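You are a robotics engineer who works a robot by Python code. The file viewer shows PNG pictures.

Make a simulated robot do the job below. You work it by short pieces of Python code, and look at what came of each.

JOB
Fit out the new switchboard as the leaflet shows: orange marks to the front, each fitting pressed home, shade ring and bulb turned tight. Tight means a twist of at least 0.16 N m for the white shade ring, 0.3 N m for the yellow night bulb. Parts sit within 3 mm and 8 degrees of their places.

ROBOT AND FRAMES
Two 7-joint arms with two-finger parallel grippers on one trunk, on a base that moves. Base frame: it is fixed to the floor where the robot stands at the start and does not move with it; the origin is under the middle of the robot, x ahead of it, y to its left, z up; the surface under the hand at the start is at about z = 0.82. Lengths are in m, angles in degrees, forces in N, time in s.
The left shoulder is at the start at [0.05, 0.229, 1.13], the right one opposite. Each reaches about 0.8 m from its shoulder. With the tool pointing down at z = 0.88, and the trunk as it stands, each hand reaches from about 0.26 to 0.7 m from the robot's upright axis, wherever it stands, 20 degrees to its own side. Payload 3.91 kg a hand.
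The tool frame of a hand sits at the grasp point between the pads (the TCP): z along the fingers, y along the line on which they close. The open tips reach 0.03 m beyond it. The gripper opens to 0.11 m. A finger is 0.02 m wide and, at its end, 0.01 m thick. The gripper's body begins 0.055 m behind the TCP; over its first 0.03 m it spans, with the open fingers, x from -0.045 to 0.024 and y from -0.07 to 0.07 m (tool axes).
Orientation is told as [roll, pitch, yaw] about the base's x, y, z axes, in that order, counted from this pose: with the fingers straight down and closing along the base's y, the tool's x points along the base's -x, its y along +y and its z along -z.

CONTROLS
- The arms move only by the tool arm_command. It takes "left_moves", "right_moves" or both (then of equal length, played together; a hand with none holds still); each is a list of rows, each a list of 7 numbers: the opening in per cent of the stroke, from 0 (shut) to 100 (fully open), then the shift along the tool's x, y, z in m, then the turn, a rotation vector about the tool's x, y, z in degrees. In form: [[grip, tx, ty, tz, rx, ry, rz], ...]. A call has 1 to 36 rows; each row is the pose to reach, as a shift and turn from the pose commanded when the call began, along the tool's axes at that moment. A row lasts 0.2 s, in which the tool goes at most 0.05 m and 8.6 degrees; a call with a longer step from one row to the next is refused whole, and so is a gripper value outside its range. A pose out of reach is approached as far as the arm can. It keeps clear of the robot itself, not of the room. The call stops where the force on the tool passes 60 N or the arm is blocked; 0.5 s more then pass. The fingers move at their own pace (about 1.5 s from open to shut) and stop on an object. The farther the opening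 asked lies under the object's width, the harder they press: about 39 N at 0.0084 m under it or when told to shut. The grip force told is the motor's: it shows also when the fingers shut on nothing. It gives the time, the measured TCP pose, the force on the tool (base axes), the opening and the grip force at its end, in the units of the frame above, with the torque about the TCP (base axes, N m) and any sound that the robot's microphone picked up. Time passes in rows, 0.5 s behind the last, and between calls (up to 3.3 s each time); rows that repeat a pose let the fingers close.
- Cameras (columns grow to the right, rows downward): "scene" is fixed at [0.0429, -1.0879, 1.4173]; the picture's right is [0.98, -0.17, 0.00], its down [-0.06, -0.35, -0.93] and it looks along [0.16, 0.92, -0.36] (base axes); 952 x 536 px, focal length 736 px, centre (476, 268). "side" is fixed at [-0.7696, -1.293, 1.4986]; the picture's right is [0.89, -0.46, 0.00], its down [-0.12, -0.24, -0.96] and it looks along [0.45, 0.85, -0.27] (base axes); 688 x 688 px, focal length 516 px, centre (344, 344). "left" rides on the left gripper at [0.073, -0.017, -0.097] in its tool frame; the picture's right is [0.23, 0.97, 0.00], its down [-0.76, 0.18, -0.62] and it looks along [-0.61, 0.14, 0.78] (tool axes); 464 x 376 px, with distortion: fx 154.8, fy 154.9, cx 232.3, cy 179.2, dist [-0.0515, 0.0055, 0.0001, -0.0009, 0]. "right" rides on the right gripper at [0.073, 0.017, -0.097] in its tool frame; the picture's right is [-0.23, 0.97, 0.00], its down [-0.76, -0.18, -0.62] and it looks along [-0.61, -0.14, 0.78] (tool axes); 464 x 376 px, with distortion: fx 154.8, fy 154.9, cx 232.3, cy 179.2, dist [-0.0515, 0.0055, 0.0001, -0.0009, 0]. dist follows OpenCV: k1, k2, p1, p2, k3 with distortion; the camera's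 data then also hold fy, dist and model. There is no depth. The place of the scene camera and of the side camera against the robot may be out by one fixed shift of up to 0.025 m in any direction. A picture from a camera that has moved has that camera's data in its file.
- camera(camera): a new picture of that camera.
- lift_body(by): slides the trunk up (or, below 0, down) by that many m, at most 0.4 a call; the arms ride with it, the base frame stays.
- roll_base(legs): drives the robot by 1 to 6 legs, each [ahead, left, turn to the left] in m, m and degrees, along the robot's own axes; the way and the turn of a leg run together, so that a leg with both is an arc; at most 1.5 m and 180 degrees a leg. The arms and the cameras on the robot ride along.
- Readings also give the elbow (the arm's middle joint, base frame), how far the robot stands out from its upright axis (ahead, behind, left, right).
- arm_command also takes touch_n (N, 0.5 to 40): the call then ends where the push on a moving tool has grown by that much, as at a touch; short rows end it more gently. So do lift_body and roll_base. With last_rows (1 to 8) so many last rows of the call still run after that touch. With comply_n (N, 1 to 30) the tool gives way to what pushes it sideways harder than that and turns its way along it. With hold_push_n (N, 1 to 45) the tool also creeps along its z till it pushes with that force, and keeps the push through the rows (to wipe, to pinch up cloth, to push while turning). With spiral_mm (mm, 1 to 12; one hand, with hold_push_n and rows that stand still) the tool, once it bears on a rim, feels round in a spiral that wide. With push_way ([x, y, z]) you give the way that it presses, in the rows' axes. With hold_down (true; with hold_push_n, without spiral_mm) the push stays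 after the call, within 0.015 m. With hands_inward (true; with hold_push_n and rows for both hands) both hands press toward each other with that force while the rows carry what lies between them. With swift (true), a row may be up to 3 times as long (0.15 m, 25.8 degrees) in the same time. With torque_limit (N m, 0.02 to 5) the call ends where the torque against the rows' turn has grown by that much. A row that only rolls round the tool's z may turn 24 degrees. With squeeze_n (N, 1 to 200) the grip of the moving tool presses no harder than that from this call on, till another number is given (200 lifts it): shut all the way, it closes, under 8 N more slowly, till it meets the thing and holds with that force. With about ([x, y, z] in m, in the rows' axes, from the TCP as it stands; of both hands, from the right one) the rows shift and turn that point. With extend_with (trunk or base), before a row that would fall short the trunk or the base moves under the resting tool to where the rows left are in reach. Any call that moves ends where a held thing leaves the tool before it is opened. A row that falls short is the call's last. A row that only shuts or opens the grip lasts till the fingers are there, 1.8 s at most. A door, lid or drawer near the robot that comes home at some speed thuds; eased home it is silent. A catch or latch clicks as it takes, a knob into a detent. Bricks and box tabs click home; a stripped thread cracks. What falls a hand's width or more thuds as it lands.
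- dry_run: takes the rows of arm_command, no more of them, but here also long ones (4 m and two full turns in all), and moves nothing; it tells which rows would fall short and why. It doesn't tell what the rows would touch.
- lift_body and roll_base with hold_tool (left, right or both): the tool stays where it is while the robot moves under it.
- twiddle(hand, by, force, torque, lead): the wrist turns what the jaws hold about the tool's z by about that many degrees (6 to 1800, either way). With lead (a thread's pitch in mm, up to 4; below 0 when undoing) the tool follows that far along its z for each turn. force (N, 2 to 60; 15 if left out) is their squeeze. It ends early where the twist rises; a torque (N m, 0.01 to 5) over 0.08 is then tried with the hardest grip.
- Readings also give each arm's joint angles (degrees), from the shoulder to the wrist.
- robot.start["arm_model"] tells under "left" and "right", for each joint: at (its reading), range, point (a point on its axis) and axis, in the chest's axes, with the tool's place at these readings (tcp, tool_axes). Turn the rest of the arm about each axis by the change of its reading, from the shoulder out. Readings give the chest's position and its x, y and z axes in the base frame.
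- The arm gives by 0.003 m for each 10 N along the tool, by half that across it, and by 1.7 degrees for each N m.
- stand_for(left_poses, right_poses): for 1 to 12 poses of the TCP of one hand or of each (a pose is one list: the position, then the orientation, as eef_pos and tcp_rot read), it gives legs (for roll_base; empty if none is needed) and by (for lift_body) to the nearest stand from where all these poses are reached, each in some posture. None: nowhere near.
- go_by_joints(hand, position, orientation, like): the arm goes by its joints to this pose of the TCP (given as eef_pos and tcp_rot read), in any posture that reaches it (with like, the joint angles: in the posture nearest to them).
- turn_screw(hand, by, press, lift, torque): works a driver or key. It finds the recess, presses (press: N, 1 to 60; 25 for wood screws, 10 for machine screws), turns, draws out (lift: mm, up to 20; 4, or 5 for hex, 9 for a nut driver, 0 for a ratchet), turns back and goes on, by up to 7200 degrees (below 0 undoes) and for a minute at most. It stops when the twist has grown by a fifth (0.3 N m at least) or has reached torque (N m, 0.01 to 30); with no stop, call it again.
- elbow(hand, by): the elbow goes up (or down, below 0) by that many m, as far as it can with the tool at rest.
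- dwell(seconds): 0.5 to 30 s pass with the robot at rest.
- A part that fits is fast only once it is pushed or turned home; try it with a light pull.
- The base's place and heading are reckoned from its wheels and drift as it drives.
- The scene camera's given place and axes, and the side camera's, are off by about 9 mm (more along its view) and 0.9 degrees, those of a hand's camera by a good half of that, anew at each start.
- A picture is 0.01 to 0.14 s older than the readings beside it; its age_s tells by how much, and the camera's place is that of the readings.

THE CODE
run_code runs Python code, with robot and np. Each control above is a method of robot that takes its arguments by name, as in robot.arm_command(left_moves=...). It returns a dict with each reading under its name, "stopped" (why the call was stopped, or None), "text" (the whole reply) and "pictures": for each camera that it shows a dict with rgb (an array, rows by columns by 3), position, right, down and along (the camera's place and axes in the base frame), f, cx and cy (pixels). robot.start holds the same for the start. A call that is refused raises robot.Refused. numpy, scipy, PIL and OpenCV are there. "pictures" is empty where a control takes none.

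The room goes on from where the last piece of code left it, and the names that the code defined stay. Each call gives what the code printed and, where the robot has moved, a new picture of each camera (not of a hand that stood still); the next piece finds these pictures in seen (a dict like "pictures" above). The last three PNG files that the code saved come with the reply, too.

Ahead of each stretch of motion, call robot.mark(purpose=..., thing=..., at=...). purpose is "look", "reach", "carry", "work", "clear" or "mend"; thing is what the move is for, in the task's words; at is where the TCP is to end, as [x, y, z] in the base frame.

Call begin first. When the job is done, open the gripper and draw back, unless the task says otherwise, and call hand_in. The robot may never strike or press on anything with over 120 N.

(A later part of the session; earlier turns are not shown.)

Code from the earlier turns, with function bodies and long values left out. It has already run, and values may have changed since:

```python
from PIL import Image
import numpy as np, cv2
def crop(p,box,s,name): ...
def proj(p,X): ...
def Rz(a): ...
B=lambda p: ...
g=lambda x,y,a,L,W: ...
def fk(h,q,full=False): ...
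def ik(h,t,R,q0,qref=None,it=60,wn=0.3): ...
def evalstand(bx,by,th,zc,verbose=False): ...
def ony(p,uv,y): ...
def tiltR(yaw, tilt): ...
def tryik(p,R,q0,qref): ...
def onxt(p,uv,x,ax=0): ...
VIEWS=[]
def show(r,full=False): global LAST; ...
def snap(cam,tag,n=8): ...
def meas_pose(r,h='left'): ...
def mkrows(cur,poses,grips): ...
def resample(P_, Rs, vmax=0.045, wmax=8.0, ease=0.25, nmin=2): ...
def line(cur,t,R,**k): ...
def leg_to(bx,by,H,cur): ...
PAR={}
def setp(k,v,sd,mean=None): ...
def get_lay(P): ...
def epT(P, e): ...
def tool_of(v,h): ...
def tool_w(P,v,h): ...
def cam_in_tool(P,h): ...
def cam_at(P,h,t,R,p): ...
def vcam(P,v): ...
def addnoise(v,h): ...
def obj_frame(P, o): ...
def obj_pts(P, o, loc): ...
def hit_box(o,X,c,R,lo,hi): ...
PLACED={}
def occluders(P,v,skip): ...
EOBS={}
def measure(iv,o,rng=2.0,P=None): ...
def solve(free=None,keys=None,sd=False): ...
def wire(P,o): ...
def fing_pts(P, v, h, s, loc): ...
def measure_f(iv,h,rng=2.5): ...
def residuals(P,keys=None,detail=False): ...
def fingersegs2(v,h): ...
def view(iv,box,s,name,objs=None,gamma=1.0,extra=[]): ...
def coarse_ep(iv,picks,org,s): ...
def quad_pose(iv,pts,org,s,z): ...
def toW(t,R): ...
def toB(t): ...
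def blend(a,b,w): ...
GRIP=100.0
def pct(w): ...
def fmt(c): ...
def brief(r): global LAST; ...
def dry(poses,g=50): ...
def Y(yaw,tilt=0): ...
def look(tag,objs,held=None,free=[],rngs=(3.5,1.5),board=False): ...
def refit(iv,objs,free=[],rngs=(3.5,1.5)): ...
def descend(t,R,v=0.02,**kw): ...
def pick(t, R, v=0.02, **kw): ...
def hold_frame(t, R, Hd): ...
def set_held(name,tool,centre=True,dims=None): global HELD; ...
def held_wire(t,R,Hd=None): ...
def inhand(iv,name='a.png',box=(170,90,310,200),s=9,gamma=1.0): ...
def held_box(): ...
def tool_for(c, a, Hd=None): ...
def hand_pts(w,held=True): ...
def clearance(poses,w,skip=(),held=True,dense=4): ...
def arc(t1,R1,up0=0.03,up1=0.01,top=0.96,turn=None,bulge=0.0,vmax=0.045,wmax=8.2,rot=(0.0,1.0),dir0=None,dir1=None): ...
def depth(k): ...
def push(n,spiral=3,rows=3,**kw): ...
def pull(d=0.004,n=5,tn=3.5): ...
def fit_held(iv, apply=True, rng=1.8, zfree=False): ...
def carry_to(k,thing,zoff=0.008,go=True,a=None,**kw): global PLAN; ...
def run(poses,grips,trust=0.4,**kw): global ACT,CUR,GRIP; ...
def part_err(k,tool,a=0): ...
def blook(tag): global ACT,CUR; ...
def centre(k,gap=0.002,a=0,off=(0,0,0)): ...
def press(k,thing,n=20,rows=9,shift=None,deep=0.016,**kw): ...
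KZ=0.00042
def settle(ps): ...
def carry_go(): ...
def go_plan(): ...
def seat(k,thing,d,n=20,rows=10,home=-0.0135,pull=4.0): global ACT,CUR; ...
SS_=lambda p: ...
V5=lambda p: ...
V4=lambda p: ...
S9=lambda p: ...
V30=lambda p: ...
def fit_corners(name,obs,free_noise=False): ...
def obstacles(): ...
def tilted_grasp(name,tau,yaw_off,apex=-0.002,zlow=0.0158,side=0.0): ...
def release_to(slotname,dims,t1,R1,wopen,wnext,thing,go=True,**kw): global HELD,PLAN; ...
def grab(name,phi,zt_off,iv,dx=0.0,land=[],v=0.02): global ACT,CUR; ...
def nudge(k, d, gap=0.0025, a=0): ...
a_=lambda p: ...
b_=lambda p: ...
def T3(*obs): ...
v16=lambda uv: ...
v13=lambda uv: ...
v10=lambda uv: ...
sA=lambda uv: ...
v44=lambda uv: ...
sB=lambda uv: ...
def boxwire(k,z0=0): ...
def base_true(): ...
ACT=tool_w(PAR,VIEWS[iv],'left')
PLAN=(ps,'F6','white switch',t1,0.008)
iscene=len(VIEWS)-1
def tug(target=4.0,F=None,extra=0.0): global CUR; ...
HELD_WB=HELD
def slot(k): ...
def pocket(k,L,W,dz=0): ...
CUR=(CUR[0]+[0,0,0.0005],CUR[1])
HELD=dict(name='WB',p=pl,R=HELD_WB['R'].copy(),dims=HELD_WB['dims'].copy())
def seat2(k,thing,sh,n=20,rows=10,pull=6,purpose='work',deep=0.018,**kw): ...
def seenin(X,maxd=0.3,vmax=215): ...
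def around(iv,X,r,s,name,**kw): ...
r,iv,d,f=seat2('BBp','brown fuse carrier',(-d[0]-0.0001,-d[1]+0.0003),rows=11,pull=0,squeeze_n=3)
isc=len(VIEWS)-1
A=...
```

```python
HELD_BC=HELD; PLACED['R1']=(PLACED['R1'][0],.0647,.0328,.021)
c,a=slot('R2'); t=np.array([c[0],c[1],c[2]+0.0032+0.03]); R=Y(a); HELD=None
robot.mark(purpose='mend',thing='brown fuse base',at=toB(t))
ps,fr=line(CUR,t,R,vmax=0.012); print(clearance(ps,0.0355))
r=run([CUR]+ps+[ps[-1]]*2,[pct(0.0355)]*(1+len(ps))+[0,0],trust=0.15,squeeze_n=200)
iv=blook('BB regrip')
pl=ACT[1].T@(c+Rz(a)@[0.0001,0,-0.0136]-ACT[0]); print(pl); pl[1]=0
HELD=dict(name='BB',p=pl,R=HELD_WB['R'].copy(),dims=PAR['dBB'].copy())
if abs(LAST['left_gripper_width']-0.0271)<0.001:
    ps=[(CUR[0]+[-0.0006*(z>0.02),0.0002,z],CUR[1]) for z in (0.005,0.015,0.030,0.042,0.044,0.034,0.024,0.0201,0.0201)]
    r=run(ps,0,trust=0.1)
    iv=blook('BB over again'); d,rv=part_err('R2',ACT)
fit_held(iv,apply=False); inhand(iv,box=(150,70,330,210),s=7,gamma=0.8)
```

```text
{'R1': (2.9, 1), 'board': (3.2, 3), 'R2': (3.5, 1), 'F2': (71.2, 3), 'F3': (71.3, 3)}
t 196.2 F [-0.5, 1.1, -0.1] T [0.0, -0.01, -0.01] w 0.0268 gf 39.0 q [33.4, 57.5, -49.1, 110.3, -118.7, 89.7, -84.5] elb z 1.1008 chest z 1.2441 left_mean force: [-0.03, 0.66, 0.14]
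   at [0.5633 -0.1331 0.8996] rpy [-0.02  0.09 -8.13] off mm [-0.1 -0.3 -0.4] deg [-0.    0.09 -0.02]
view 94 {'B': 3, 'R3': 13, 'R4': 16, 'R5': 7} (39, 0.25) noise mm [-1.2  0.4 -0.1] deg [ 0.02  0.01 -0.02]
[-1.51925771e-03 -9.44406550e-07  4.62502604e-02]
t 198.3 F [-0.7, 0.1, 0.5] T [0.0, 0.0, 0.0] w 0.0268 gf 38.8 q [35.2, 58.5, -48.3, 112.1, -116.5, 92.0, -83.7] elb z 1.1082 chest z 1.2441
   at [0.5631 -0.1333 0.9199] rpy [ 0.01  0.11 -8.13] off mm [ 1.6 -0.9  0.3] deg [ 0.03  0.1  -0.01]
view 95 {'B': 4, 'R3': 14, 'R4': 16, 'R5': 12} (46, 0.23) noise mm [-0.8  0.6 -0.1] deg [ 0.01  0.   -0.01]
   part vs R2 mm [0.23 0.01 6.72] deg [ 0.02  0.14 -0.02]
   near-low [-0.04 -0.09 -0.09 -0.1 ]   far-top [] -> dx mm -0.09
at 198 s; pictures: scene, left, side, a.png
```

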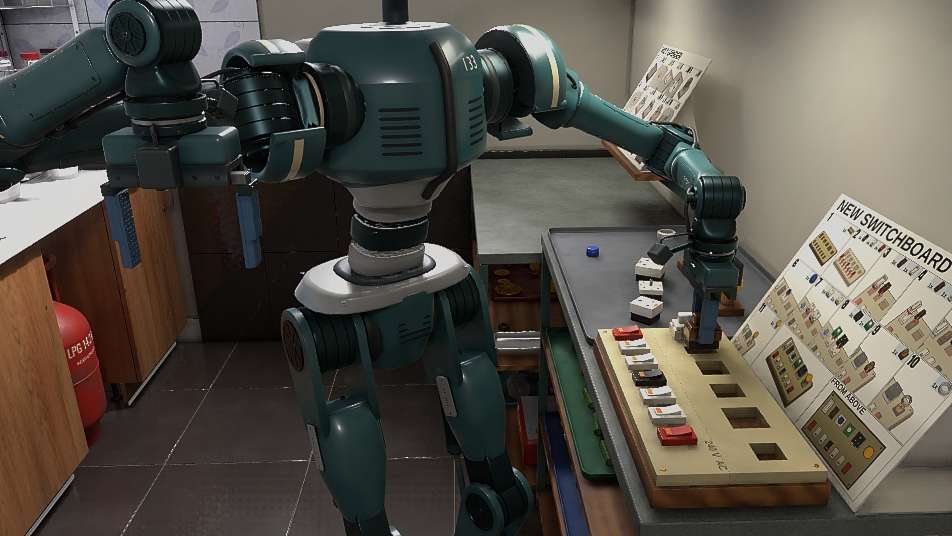

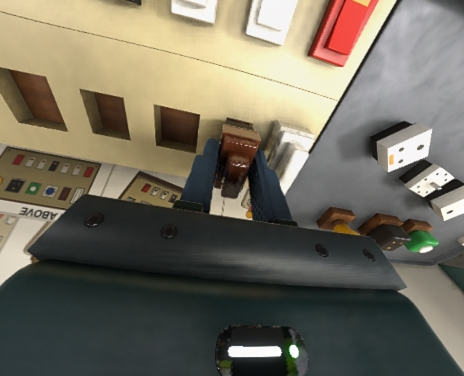

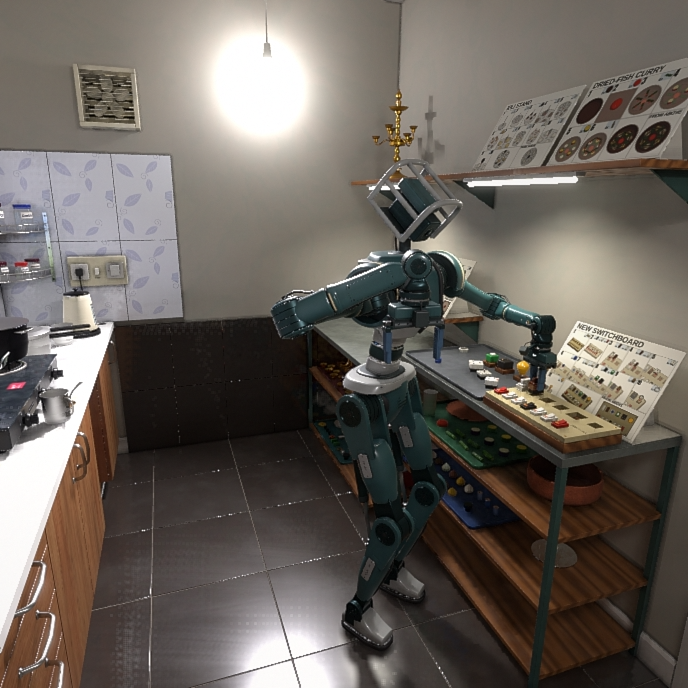

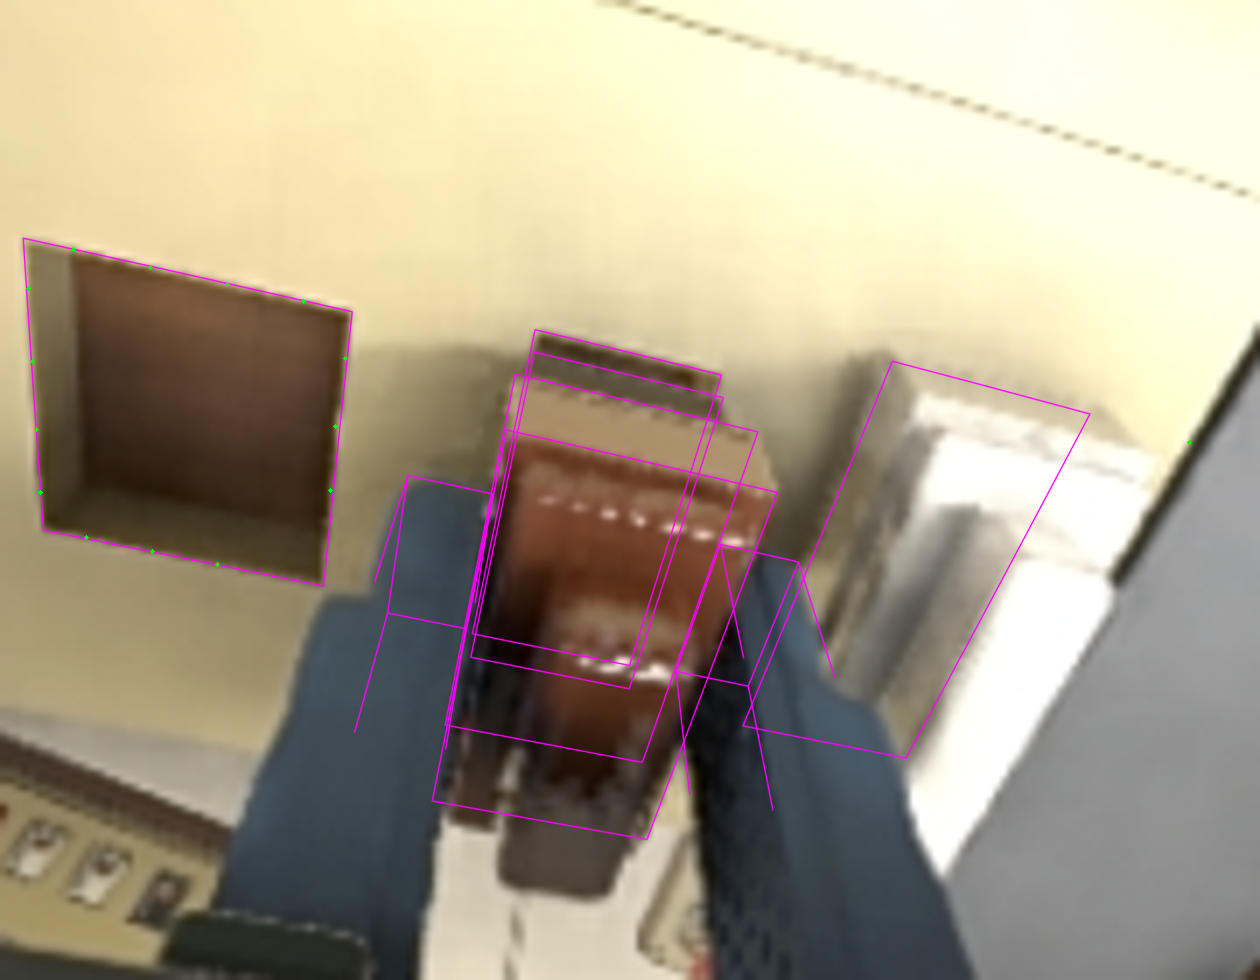

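```python
r,iv,d,f=seat2('R2','brown fuse base',(0,0.0004),rows=11,purpose='mend',pull=7)
print([l for l in LAST['text'].split('\n') if 'heard' in l])
```

```text
t 200.7 F [-0.6, 3.6, 20.0] T [0.2, 0.14, 0.04] w 0.0268 gf 38.6 q [33.6, 57.5, -49.6, 109.8, -118.6, 89.2, -84.7] elb z 1.1017 chest z 1.2439 left_mean force: [-0.28, 2.23, 12.33] heard: snap
   at [0.5641 -0.1330 0.8992] rpy [-0.01  0.1  -8.16] off mm [  1.7  -0.7 -20.6] deg [-0.    0.07 -0.04]
view 96 {'B': 3, 'R3': 13, 'R4': 16, 'R5': 7} (39, 0.28) noise mm [-1.8  0.6 -0.9] deg [ 0.03  0.01 -0.03]
   part vs R2 mm [  0.23   0.26 -14.78] deg [ 0.01  0.14 -0.08]
t 201.4 F [1.5, -1.0, -1.9] T [-0.07, 0.03, 0.0] w 0.0268 gf 39.0 q [33.6, 57.7, -49.6, 110.3, -118.6, 89.3, -84.3] elb z 1.1036 chest z 1.2431
   at [0.5641 -0.1330 0.8992] rpy [-0.01  0.1  -8.1 ] off mm [ 1.8 -0.6 -2. ] deg [0.   0.06 0.02]
   pull -1.9 N, rose 0.1 mm
[]
at 201 s; pictures: scene, left, side
```

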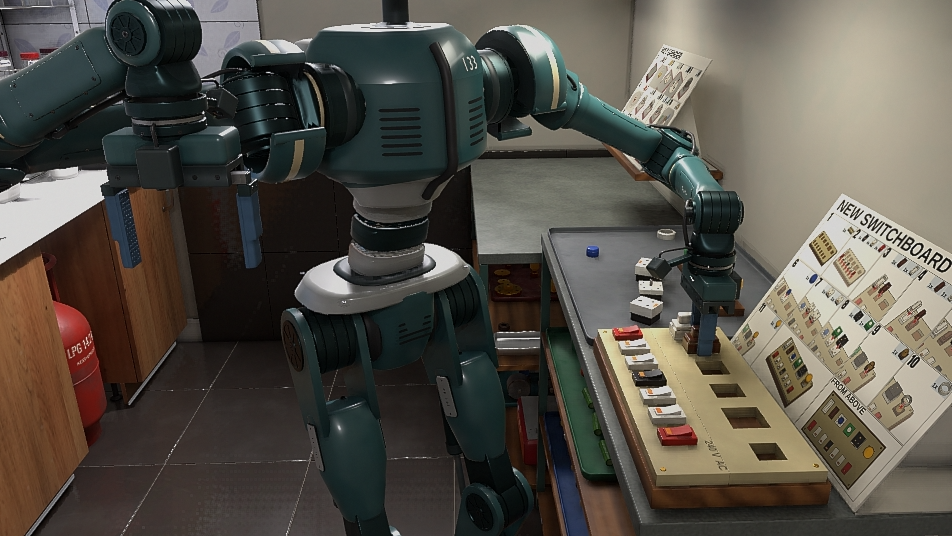

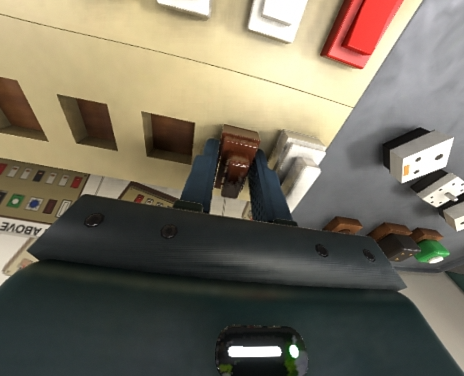

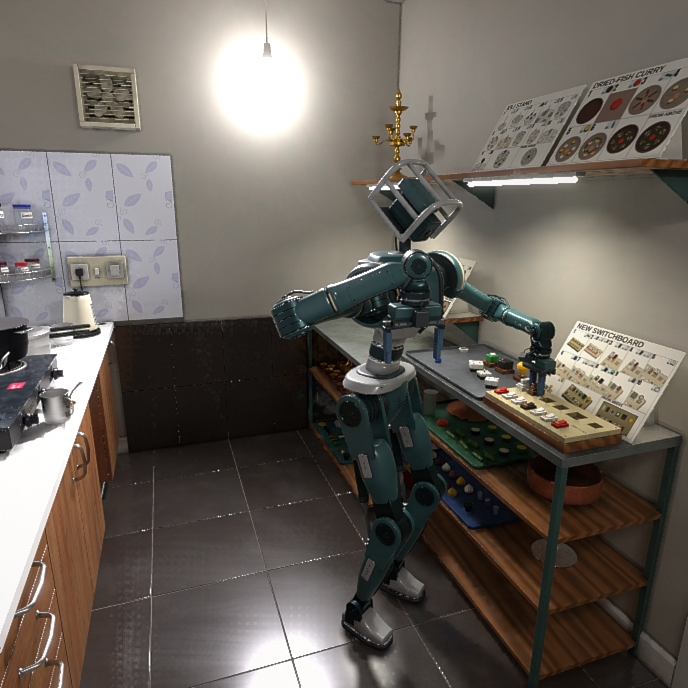

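```python
def heard(r=None): return [l for l in (r or LAST)['text'].split('\n') if 'heard' in l]
p=(CUR[0]+[0,0,0.0017],CUR[1]); z0=toW(*meas_pose(LAST))[0][2]
r=run([p,p,p],0,trust=0.0); f=r['left_force'][2]; print(f,r.get('left_mean force'),(ACT[0][2]-z0)*1000,heard())
CUR=(np.array([p[0][0],p[0][1],ACT[0][2]-f*KZ]),CUR[1])
```

```text
t 202.1 F [0.3, -1.9, -10.1] T [-0.06, -0.03, 0.06] w 0.0268 gf 39.1 q [33.6, 57.8, -49.7, 110.4, -118.5, 89.3, -84.3] elb z 1.1036 chest z 1.2433 left_mean force: [0.36, -2.27, -9.24]
   at [0.5641 -0.1330 0.8992] rpy [-0.01  0.19 -8.1 ] off mm [ 1.8 -0.5 -2.6] deg [0.01 0.14 0.02]
-10.1 [0.36, -2.27, -9.24] -0.05511068960828425 []
at 202 s; pictures: scene, side
```

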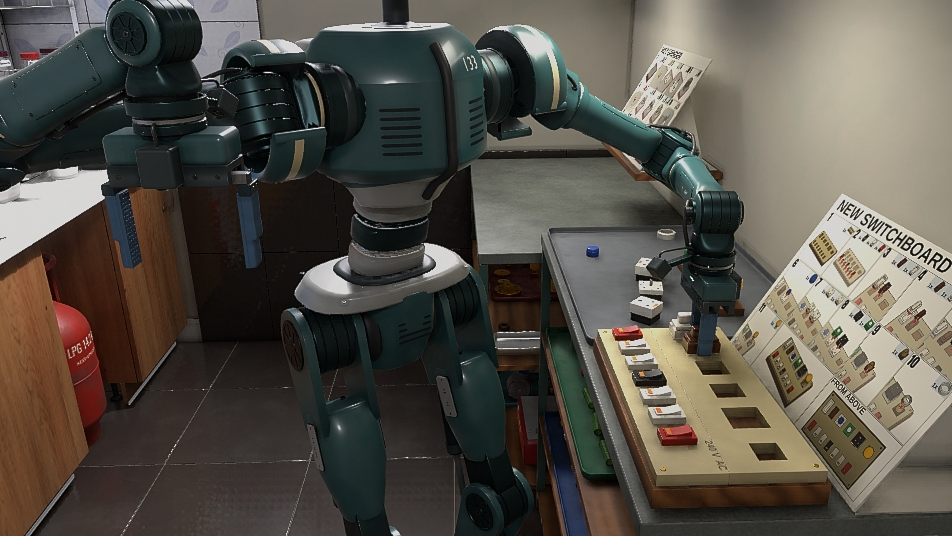

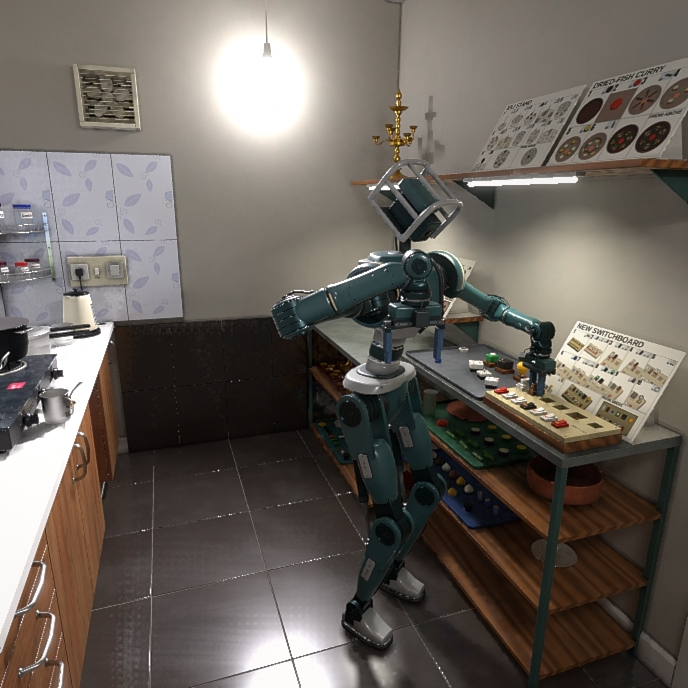

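```python
X=np.r_[PAR['RG'][:2],0.852]
L=seenin(X,0.3); print(L)
def sheet(ids,X,r,name,s=8,gamma=1.0,cols=4,scale_by_dist=True):
    ims=[]
    for i in ids:
        q=vcam(PAR,VIEWS[i]); uv=proj(q,np.asarray(X,float)); dist=np.linalg.norm(X-q['position']); rr=r*q['f']/((X-q['position'])@q['along'])
        im=Image.fromarray(VIEWS[i]['p']['rgb']).resize((330,330),Image.LANCZOS,box=None) if False else Image.fromarray(VIEWS[i]['p']['rgb']).transform((330,330),Image.EXTENT,(uv[0]+.5-rr,uv[1]+.5-rr,uv[0]+.5+rr,uv[1]+.5+rr),Image.BICUBIC)
        a=(255*(np.asarray(im)/255.)**gamma).astype(np.uint8).copy(); cv2.putText(a,str(i),(5,20),0,0.7,(255,0,255),2); ims.append(a)
    while len(ims)%cols: ims.append(np.zeros_like(ims[0]))
    Image.fromarray(np.vstack([np.hstack(ims[k:k+cols]) for k in range(0,len(ims),cols)])).save(name)
import cv2
sheet([l[0] for l in sorted(L,key=lambda l:l[3])[:12]],X,0.036,'a.png',gamma=1.6)
X=np.r_[PAR['KN'][:2],0.833]; L=seenin(X,0.35); print(L)
sheet([l[0] for l in sorted(L,key=lambda l:l[3])[:8]],X,0.022,'b.png',gamma=0.8)
```

```text
[(49, 'W3 hover', [436.0, 120.0], 0.255), (51, 'before drive', [86.0, 74.0], 0.286), (55, 'RA hover', [237.0, 193.0], 0.201), (56, 'RA gripped', [237.0, 215.0], 0.178), (71, 'WC hover', [271.0, 182.0], 0.188), (72, 'WC gripped', [278.0, 200.0], 0.168)]
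[(10, 'drive1', [270.0, 159.0], 0.308), (13, 'drive2', [287.0, 164.0], 0.325), (16, 'RB hover', [341.0, 204.0], 0.295), (44, 'W2 hover', [333.0, 125.0], 0.203), (45, 'W2 gripped', [353.0, 137.0], 0.178), (55, 'RA hover', [74.0, 191.0], 0.333), (56, 'RA gripped', [57.0, 211.0], 0.32), (60, 'WB hover', [239.0, 196.0], 0.233)]
at 202 s; pictures: a.png, b.png
```

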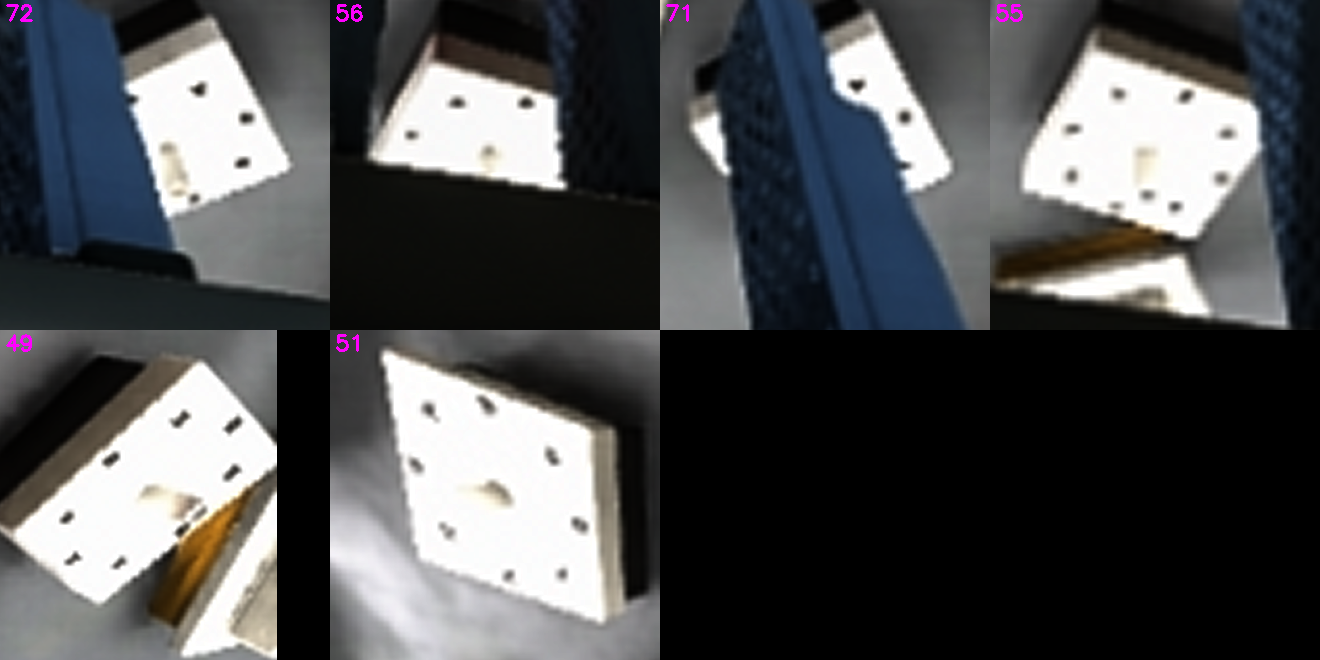

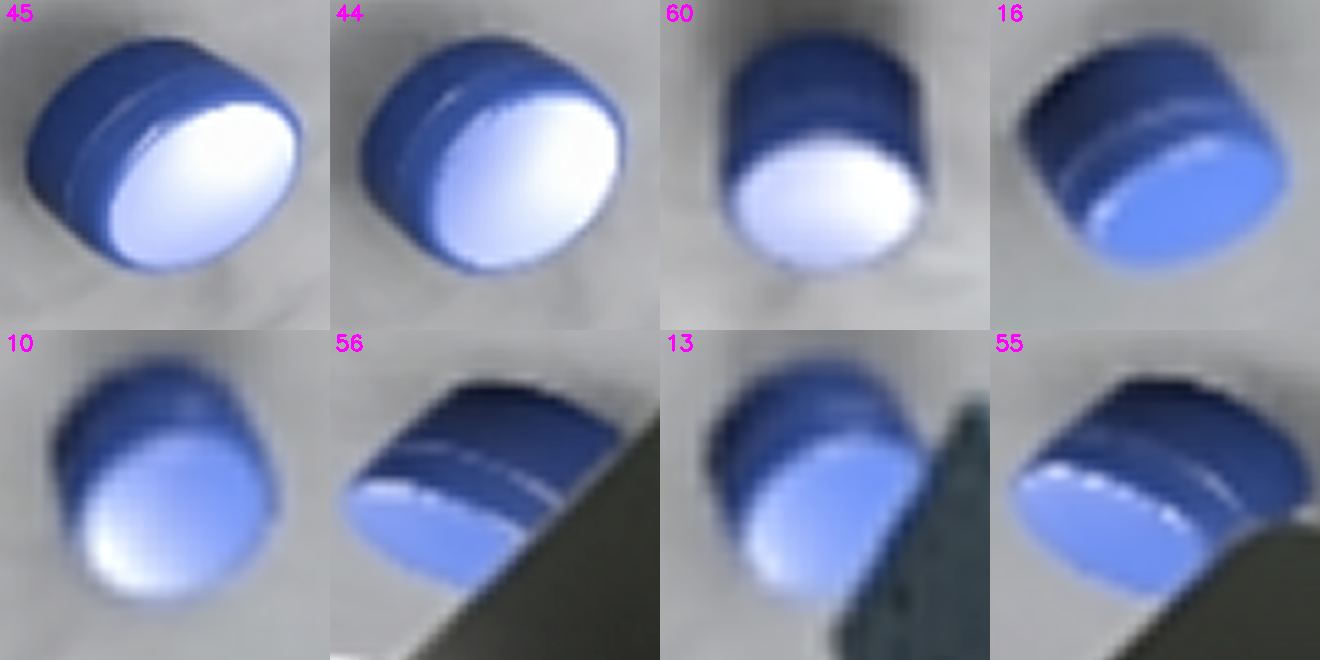

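```python
p=PAR['RG']; t1=np.array([p[0],p[1],PAR['zt'][0]+0.0175+0.03+0.032])
PLACED['R1']=(PLACED['R1'][0],.0647,.0328,.021)
release_to('R2',(.0502,.0284,.021),t1,Y(p[2]),0.0355,0.062,'regulator',go=False,top=0.975,up0=0.04,turn=-10,bulge=0.0)
ps,gs,th,t1=PLAN
ws=np.interp(np.arange(len(ps)),[0,3,len(ps)-2],[0.0355,0.0355,0.062]); PLAN=(ps,[pct(w) for w in ws],th,t1); print(np.round([p_[0] for p_ in ps],3),np.round(ws,4))
print(clearance(ps[1:],ws[1:]))
C0=CUR; CUR=ps[-1]; print(clearance([(t1-[0,0,0.032],Y(p[2]))],0.062)); CUR=C0
```

```text
12 {'R1': (2.7, 0), 'R2': (3.3, 0), 'board': (9.4, 0), 'RG': (13.1, 11), 'BS': (29.7, 11)} every row is in reach
[[ 0.562 -0.132  0.903]
 [ 0.562 -0.132  0.915]
 [ 0.562 -0.132  0.943]
 [ 0.566 -0.107  0.965]
 [ 0.572 -0.066  0.972]
 [ 0.578 -0.024  0.975]
 [ 0.584  0.018  0.975]
 [ 0.59   0.06   0.973]
 [ 0.596  0.102  0.967]
 [ 0.602  0.139  0.954]
 [ 0.605  0.16   0.93 ]
 [ 0.605  0.163  0.912]
 [ 0.605  0.163  0.905]] [0.0355 0.0355 0.0355 0.0355 0.0388 0.0421 0.0454 0.0488 0.0521 0.0554
 0.0587 0.062  0.062 ]
{'R1': (2.7, 0), 'R2': (3.3, 0), 'board': (9.4, 0), 'RG': (13.1, 11), 'BS': (29.7, 11)}
{'RG': (8.3, 0), 'BS': (23.8, 0), 'SS': (32.1, 0), 'BU': (63.5, 0), 'BP': (77.9, 0)}
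at 202 s; pictures: scene, side
```

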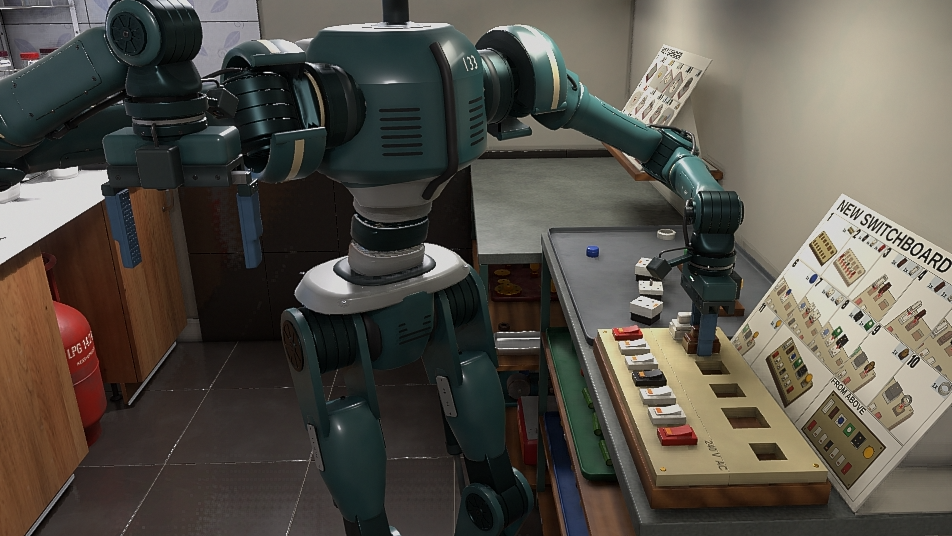

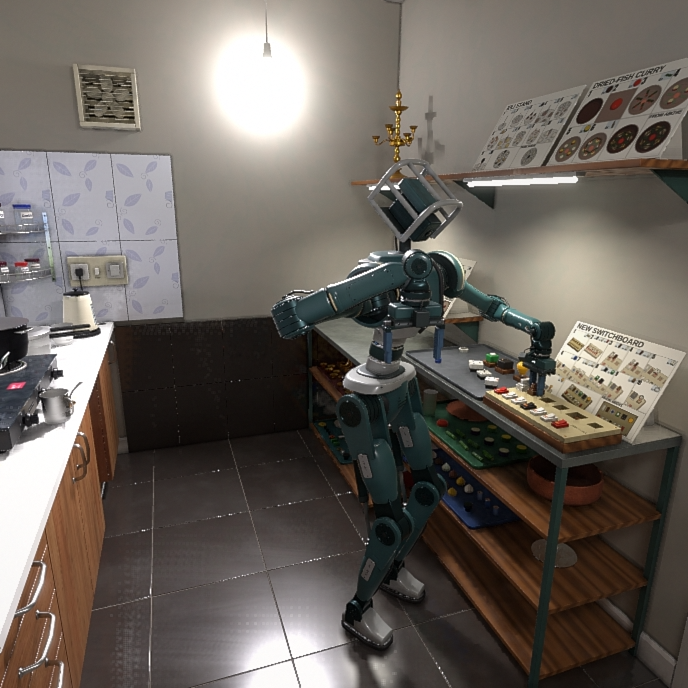

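```python
go_plan(); print(heard())
iv=look('RG hover',['RG','SS','BS'],free=['RG'])
view(iv,(120,20,350,210),5,'a.png',gamma=1.3)
```

```text
t 206.3 F [0.9, 0.0, 1.1] T [0.02, 0.02, 0.02] w 0.0619 gf 0.0 q [19.5, 116.0, -80.2, 128.2, -108.7, 29.8, -110.9] elb z 1.3551 chest z 1.2449
Traceback (most recent call last):
  File "code103", line 1, in <module>
    go_plan(); print(heard())
    ~~~~~~~^^
  File "code38", line 14, in go_plan
    return run(settle(ps),gs+gs[-1:]*2)
  File "code31", line 8, in run
    m=toW(*meas_pose(r)); ACT=m; e=m[0]-poses[-1][0]; dr=np.degrees(Rot.from_matrix(m[1]@poses[-1][1].T).as_rotvec())
           ~~~~~~~~~^^^
  File "code14", line 10, in meas_pose
    t2=np.asarray(p['position'])-Rm@C0[h]
                                    ~~^^^
TypeError: tuple indices must be integers or slices, not str
at 206 s; pictures: scene, left, side
```

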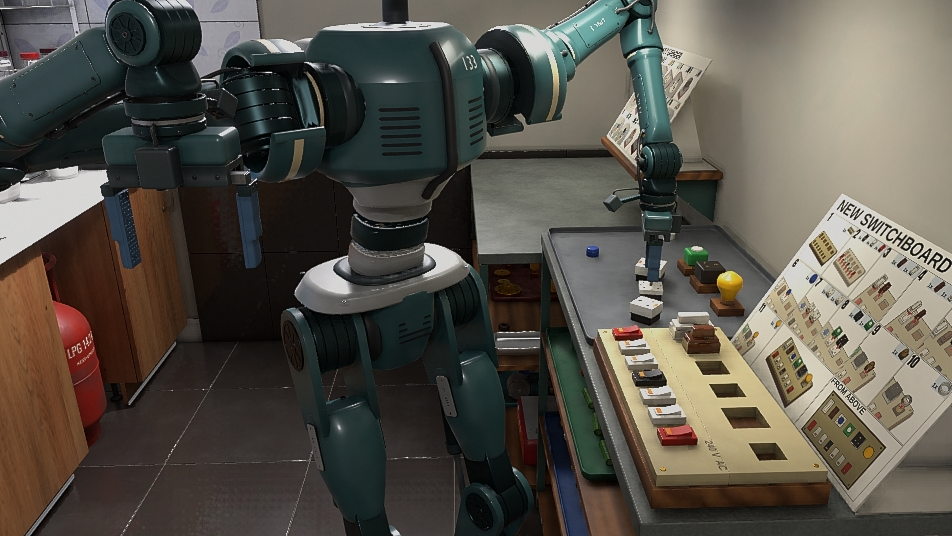

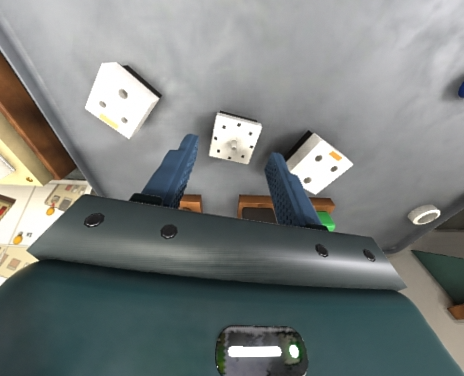

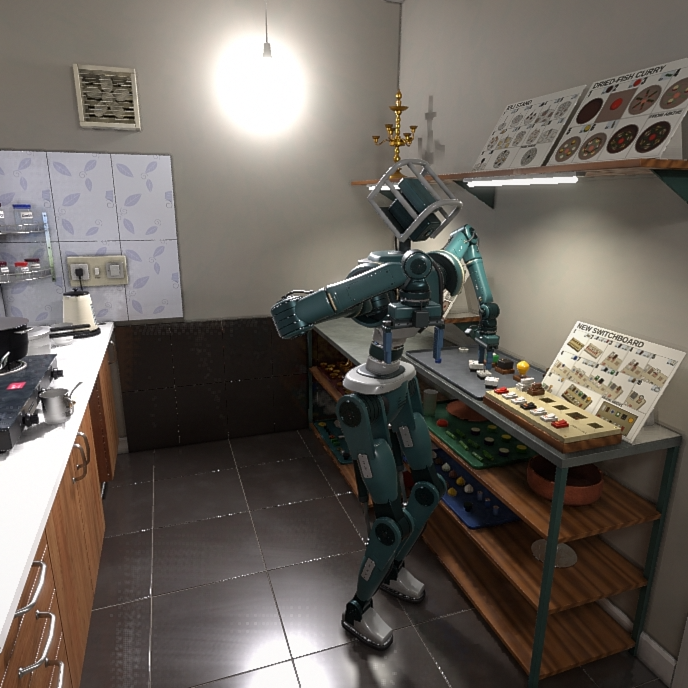

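```python
import linecache,re
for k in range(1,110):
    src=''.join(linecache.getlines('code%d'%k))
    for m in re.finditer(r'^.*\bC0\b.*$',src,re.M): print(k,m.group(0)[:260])
# names of module-level data that the helpers rely on
import types,builtins
used=set()
def walk(co):
    used.update(co.co_names)
    for c_ in co.co_consts:
        if isinstance(c_,types.CodeType): walk(c_)
for n_,f_ in list(globals().items()):
    if isinstance(f_,types.FunctionType) and f_.__code__.co_filename.startswith('code'): walk(f_.__code__)
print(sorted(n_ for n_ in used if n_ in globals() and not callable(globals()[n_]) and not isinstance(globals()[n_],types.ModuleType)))
```

```text
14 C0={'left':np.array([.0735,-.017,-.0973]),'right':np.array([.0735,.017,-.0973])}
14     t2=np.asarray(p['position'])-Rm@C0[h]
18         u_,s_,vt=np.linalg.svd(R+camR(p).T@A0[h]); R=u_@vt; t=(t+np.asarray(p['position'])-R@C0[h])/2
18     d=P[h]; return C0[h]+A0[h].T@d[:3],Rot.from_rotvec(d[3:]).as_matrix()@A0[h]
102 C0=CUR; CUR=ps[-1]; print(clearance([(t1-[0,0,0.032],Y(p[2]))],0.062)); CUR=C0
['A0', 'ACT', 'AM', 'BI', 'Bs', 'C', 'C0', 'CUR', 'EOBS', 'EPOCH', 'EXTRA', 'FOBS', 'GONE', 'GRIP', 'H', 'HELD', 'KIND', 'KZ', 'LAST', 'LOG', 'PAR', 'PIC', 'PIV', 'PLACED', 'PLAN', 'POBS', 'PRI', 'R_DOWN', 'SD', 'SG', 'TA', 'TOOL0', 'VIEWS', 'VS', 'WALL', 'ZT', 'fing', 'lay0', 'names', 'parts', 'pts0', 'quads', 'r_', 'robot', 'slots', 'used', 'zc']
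at 206 s; pictures: none, as the robot has not moved
```

```python
C0={'left':np.array([.0735,-.017,-.0973]),'right':np.array([.0735,.017,-.0973])}
m=toW(*meas_pose(LAST)); ACT=m; tgt=PLAN[0][-1]; print(np.round((m[0]-tgt[0])*1000,1), GRIP, heard())
CUR=(blend(tgt,m,0.4)[0],blend(tgt,m,0.15)[1])
iv=look('RG hover',['RG','SS','BS'],free=['RG'])
view(iv,(170,90,310,200),9,'a.png',gamma=1.5)
print([type(globals()[k]) for k in ('C','H','A0','AM','BI','Bs','r_','zc')])
```

```text
[-0.6  0.7 -1.7] 56.15942028985508 []
view 97 {'RG': 12, 'SS': 16, 'BS': 11} (74, 0.46) noise mm [-0.4  1.2 -0.2] deg [ 0.03 -0.01 -0.08] ('RG', [0.6045, 0.1633, -19.6605])
[<class 'dict'>, <class 'float'>, <class 'dict'>, <class 'dict'>, <class 'dict'>, <class 'numpy.ndarray'>, <class 'dict'>, <class 'float'>]
at 206 s; pictures: a.png
```

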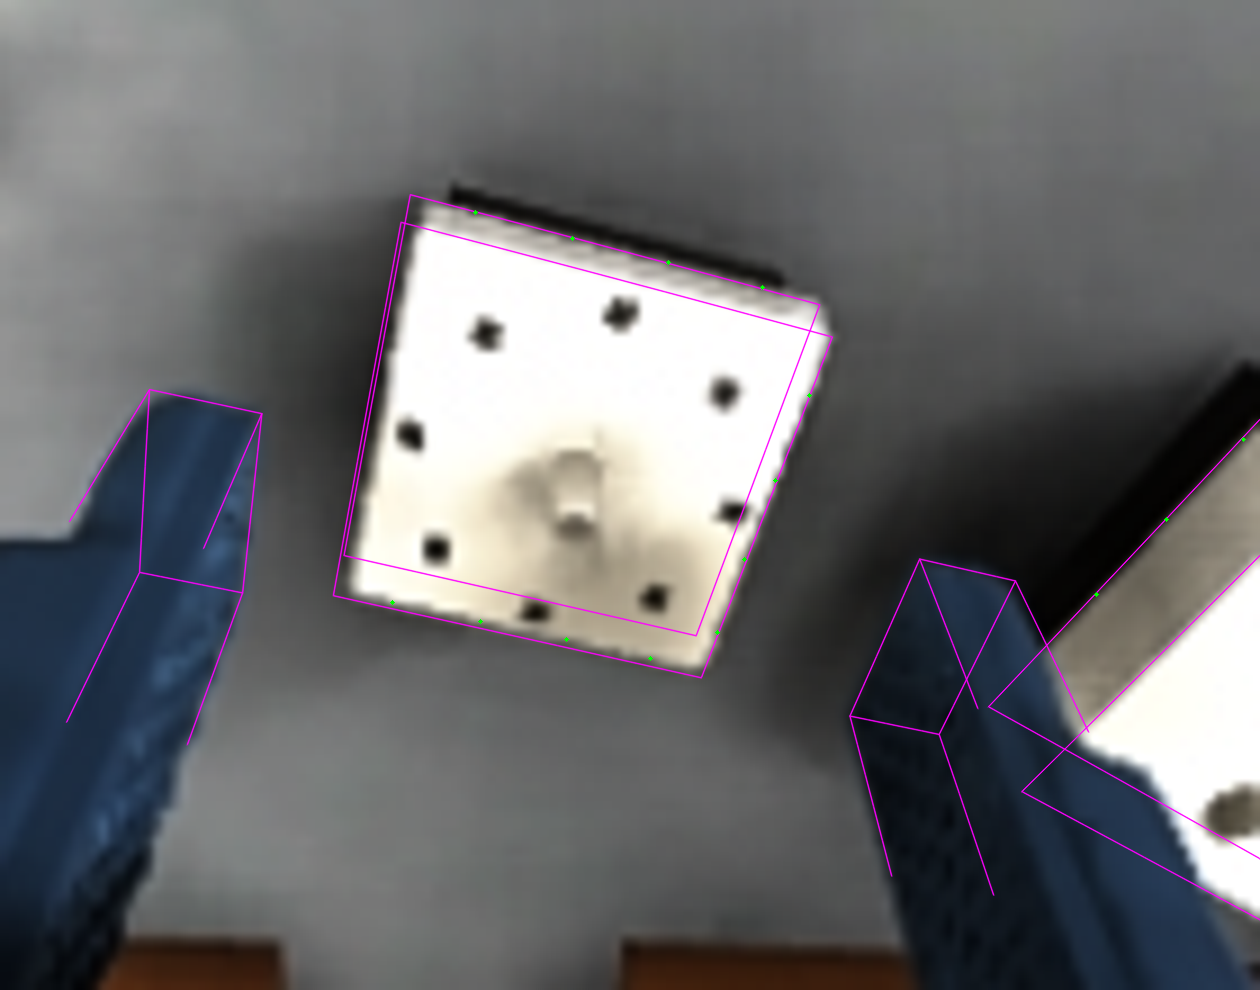

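```python
PAR['dRG']=np.array([0.044,0.044,0.0148,0.0244])
for k in [k for k in EOBS if k[1]=='RG' and k[0]!=iv]: EOBS.pop(k)
setp('RG',PAR['RG']+[0.0002,0.0006,0],[.002,.002,2]); refit(iv,['RG','SS','BS'],['RG'],(2.5,1.5))
j=grab('RG',0,0.018,iv,land=['SS','BS'])
fit_held(j); inhand(j,box=(150,70,330,210),s=7,gamma=1.4)
carry_to('R3','regulator',go=False,top=0.985,up0=0.04,up1=0.015,turn=11,bulge=0.0)
```

```text
view 97 {'RG': 16, 'SS': 16, 'BS': 11} (43, 0.51) noise mm [-0.6  1.3 -0.2] deg [ 0.03 -0.01 -0.07] ('RG', [0.6042, 0.1642, -19.5641])
t 208.4 F [-0.5, 0.1, -0.3] T [-0.01, 0.01, -0.02] w 0.0429 gf 38.7 q [19.2, 110.5, -82.2, 124.8, -115.1, 29.3, -106.8] elb z 1.3291 chest z 1.2449 left_mean force: [-0.36, -0.38, -0.09]
   at [0.6036 0.1634 0.8752] rpy [  0.03  -0.17 -19.34] off mm [-0.6 -0.8  2.2] deg [-0.03 -0.17  0.23]
view 98 {'SS': 16, 'BS': 13} (29, 0.43) noise mm [ 0.   0.2 -1.6] deg [ 0.01 -0.01 -0.07]
held RG [-0.2  0.  48.6]
   near-low [-0.15 -0.2  -0.2  -0.21]   far-top [0.99 0.82 0.97 0.57] -> dx mm 0.35
14 {'board': (8.0, 13), 'R2': (10.9, 13), 'BS': (33.7, 0), 'R1': (41.0, 10), 'SS': (41.6, 0)} every row is in reach
at 208 s; pictures: scene, left, side, a.png
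```

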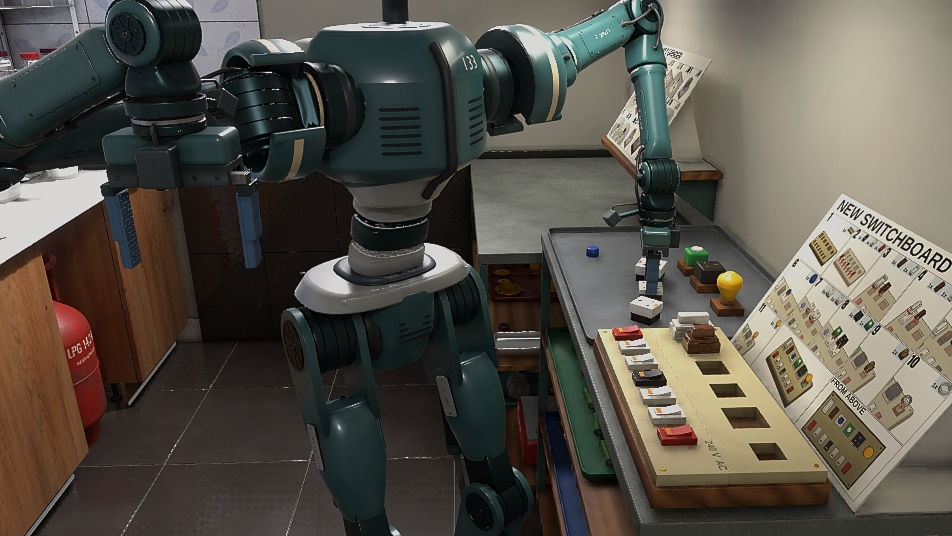

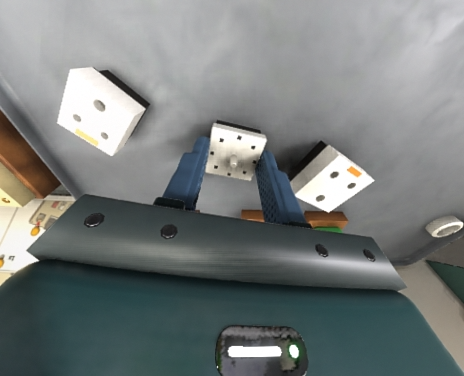

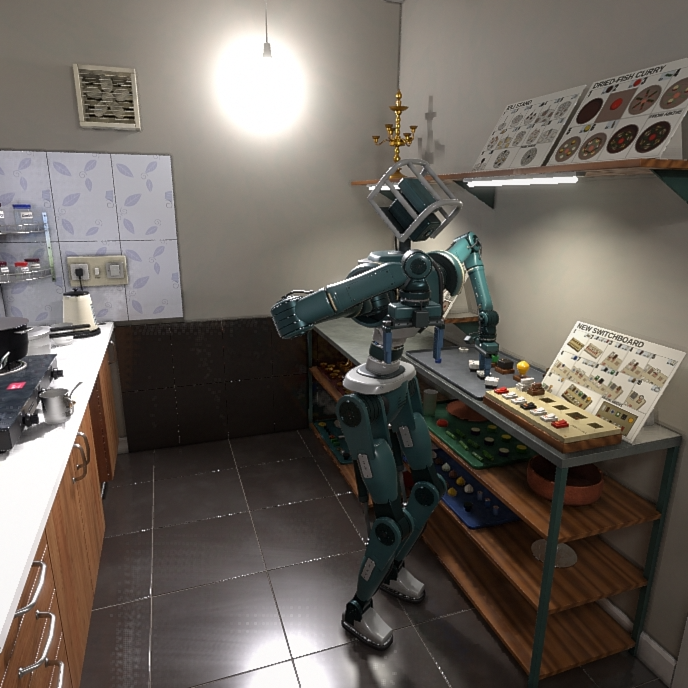

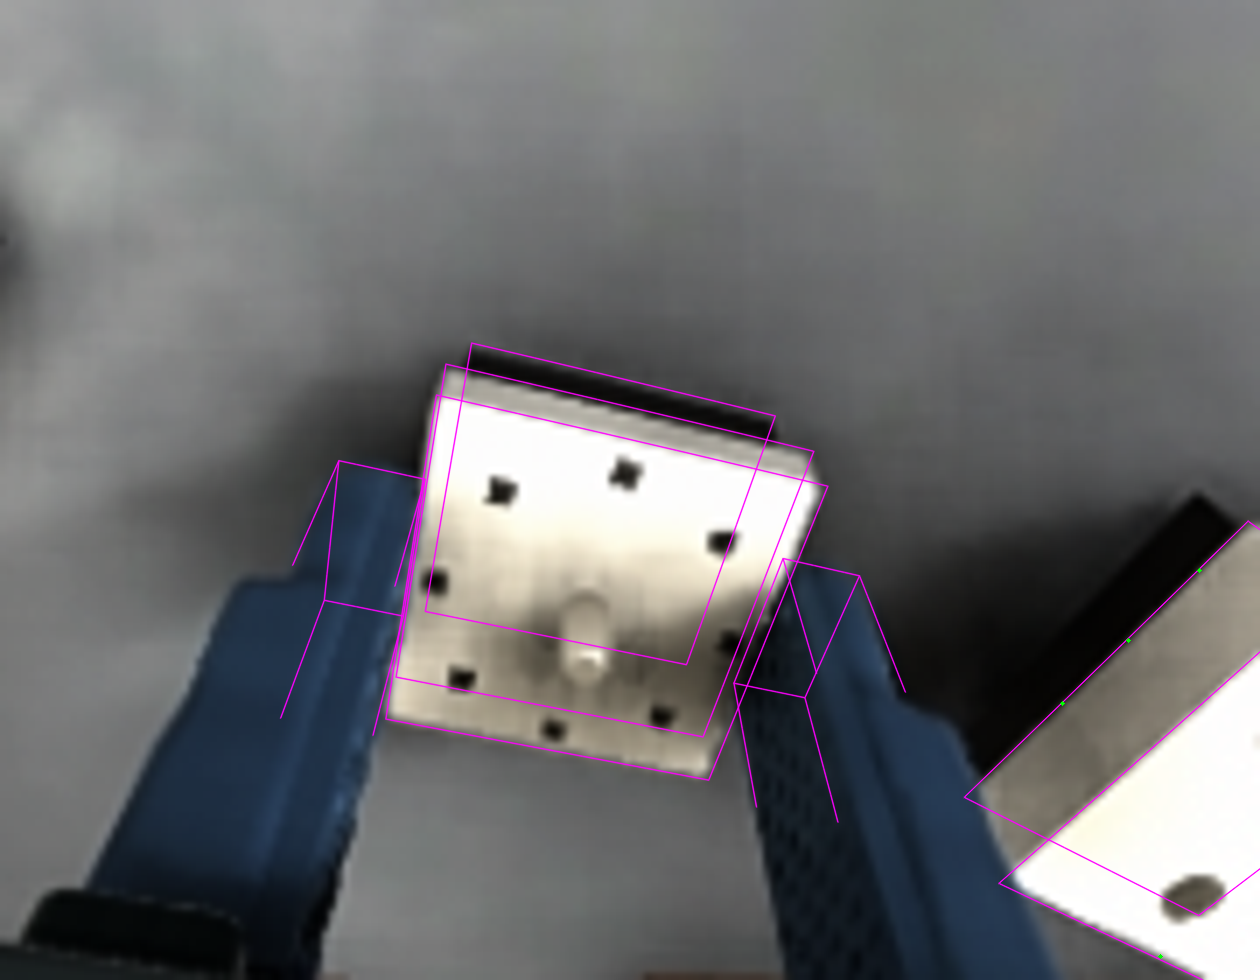

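```python
HELD['p']=np.array([-0.0005,0,0.0494])
PLACED['R1']=(PLACED['R1'][0],.0647,.0328,.036); PLACED['R2']=(PLACED['R2'][0],.0502,.0284,.036)
carry_to('R3','regulator',go=False,top=0.985,up0=0.04,up1=0.02,turn=11,bulge=0.0)
iv=carry_go(); d,rv=part_err('R3',ACT); fit_held(iv,apply=False)
if np.hypot(d[0],d[1])>0.0014:
    centre('R3',gap=0.004); iv=blook('R3 centred'); d,rv=part_err('R3',ACT)
inhand(iv,gamma=1.3)
```

```text
14 {'board': (8.0, 13), 'R2': (9.3, 12), 'R1': (27.1, 9), 'BS': (33.7, 0), 'SS': (41.6, 0)} every row is in reach
t 211.7 F [-0.7, -0.5, -0.3] T [0.01, 0.0, -0.01] w 0.0429 gf 38.9 q [39.9, 46.6, -47.2, 102.8, -121.1, 98.2, -85.6] elb z 1.0795 chest z 1.2433
   at [0.5567 -0.1890 0.9231] rpy [-0.03 -0.2  -8.27] off mm [ 1.8 -0.8 -1.1] deg [-0.04 -0.02 -0.16]
view 99 {'B': 1, 'R4': 13, 'R5': 16, 'R6': 9} (39, 0.24) noise mm [-0.5 -0.5 -0.4] deg [ 0.03  0.   -0.01]
   part vs R3 mm [ 1.49 -1.1   6.44] deg [-0.   -0.02 -0.17]
   near-low [-0.17 -0.22 -0.21 -0.23]   far-top [] -> dx mm -0.21
t 212.3 F [0.7, -0.4, -1.0] T [-0.03, 0.0, 0.02] w 0.0429 gf 39.3 q [39.5, 46.9, -47.3, 103.1, -121.1, 98.0, -85.5] elb z 1.0783 chest z 1.2433
   at [0.5570 -0.1873 0.9217] rpy [-0.01 -0.17 -8.21] off mm [2.1 0.9 1.4] deg [-0.    0.01 -0.07]
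view 100 {'B': 1, 'R4': 13, 'R5': 16, 'R6': 9} (39, 0.34) noise mm [-1.3 -0.5 -0.4] deg [ 0.04  0.   -0.04]
   part vs R3 mm [0.72 0.56 4.98] deg [ 0.03  0.01 -0.14]
at 212 s; pictures: scene, left, side, a.png
```

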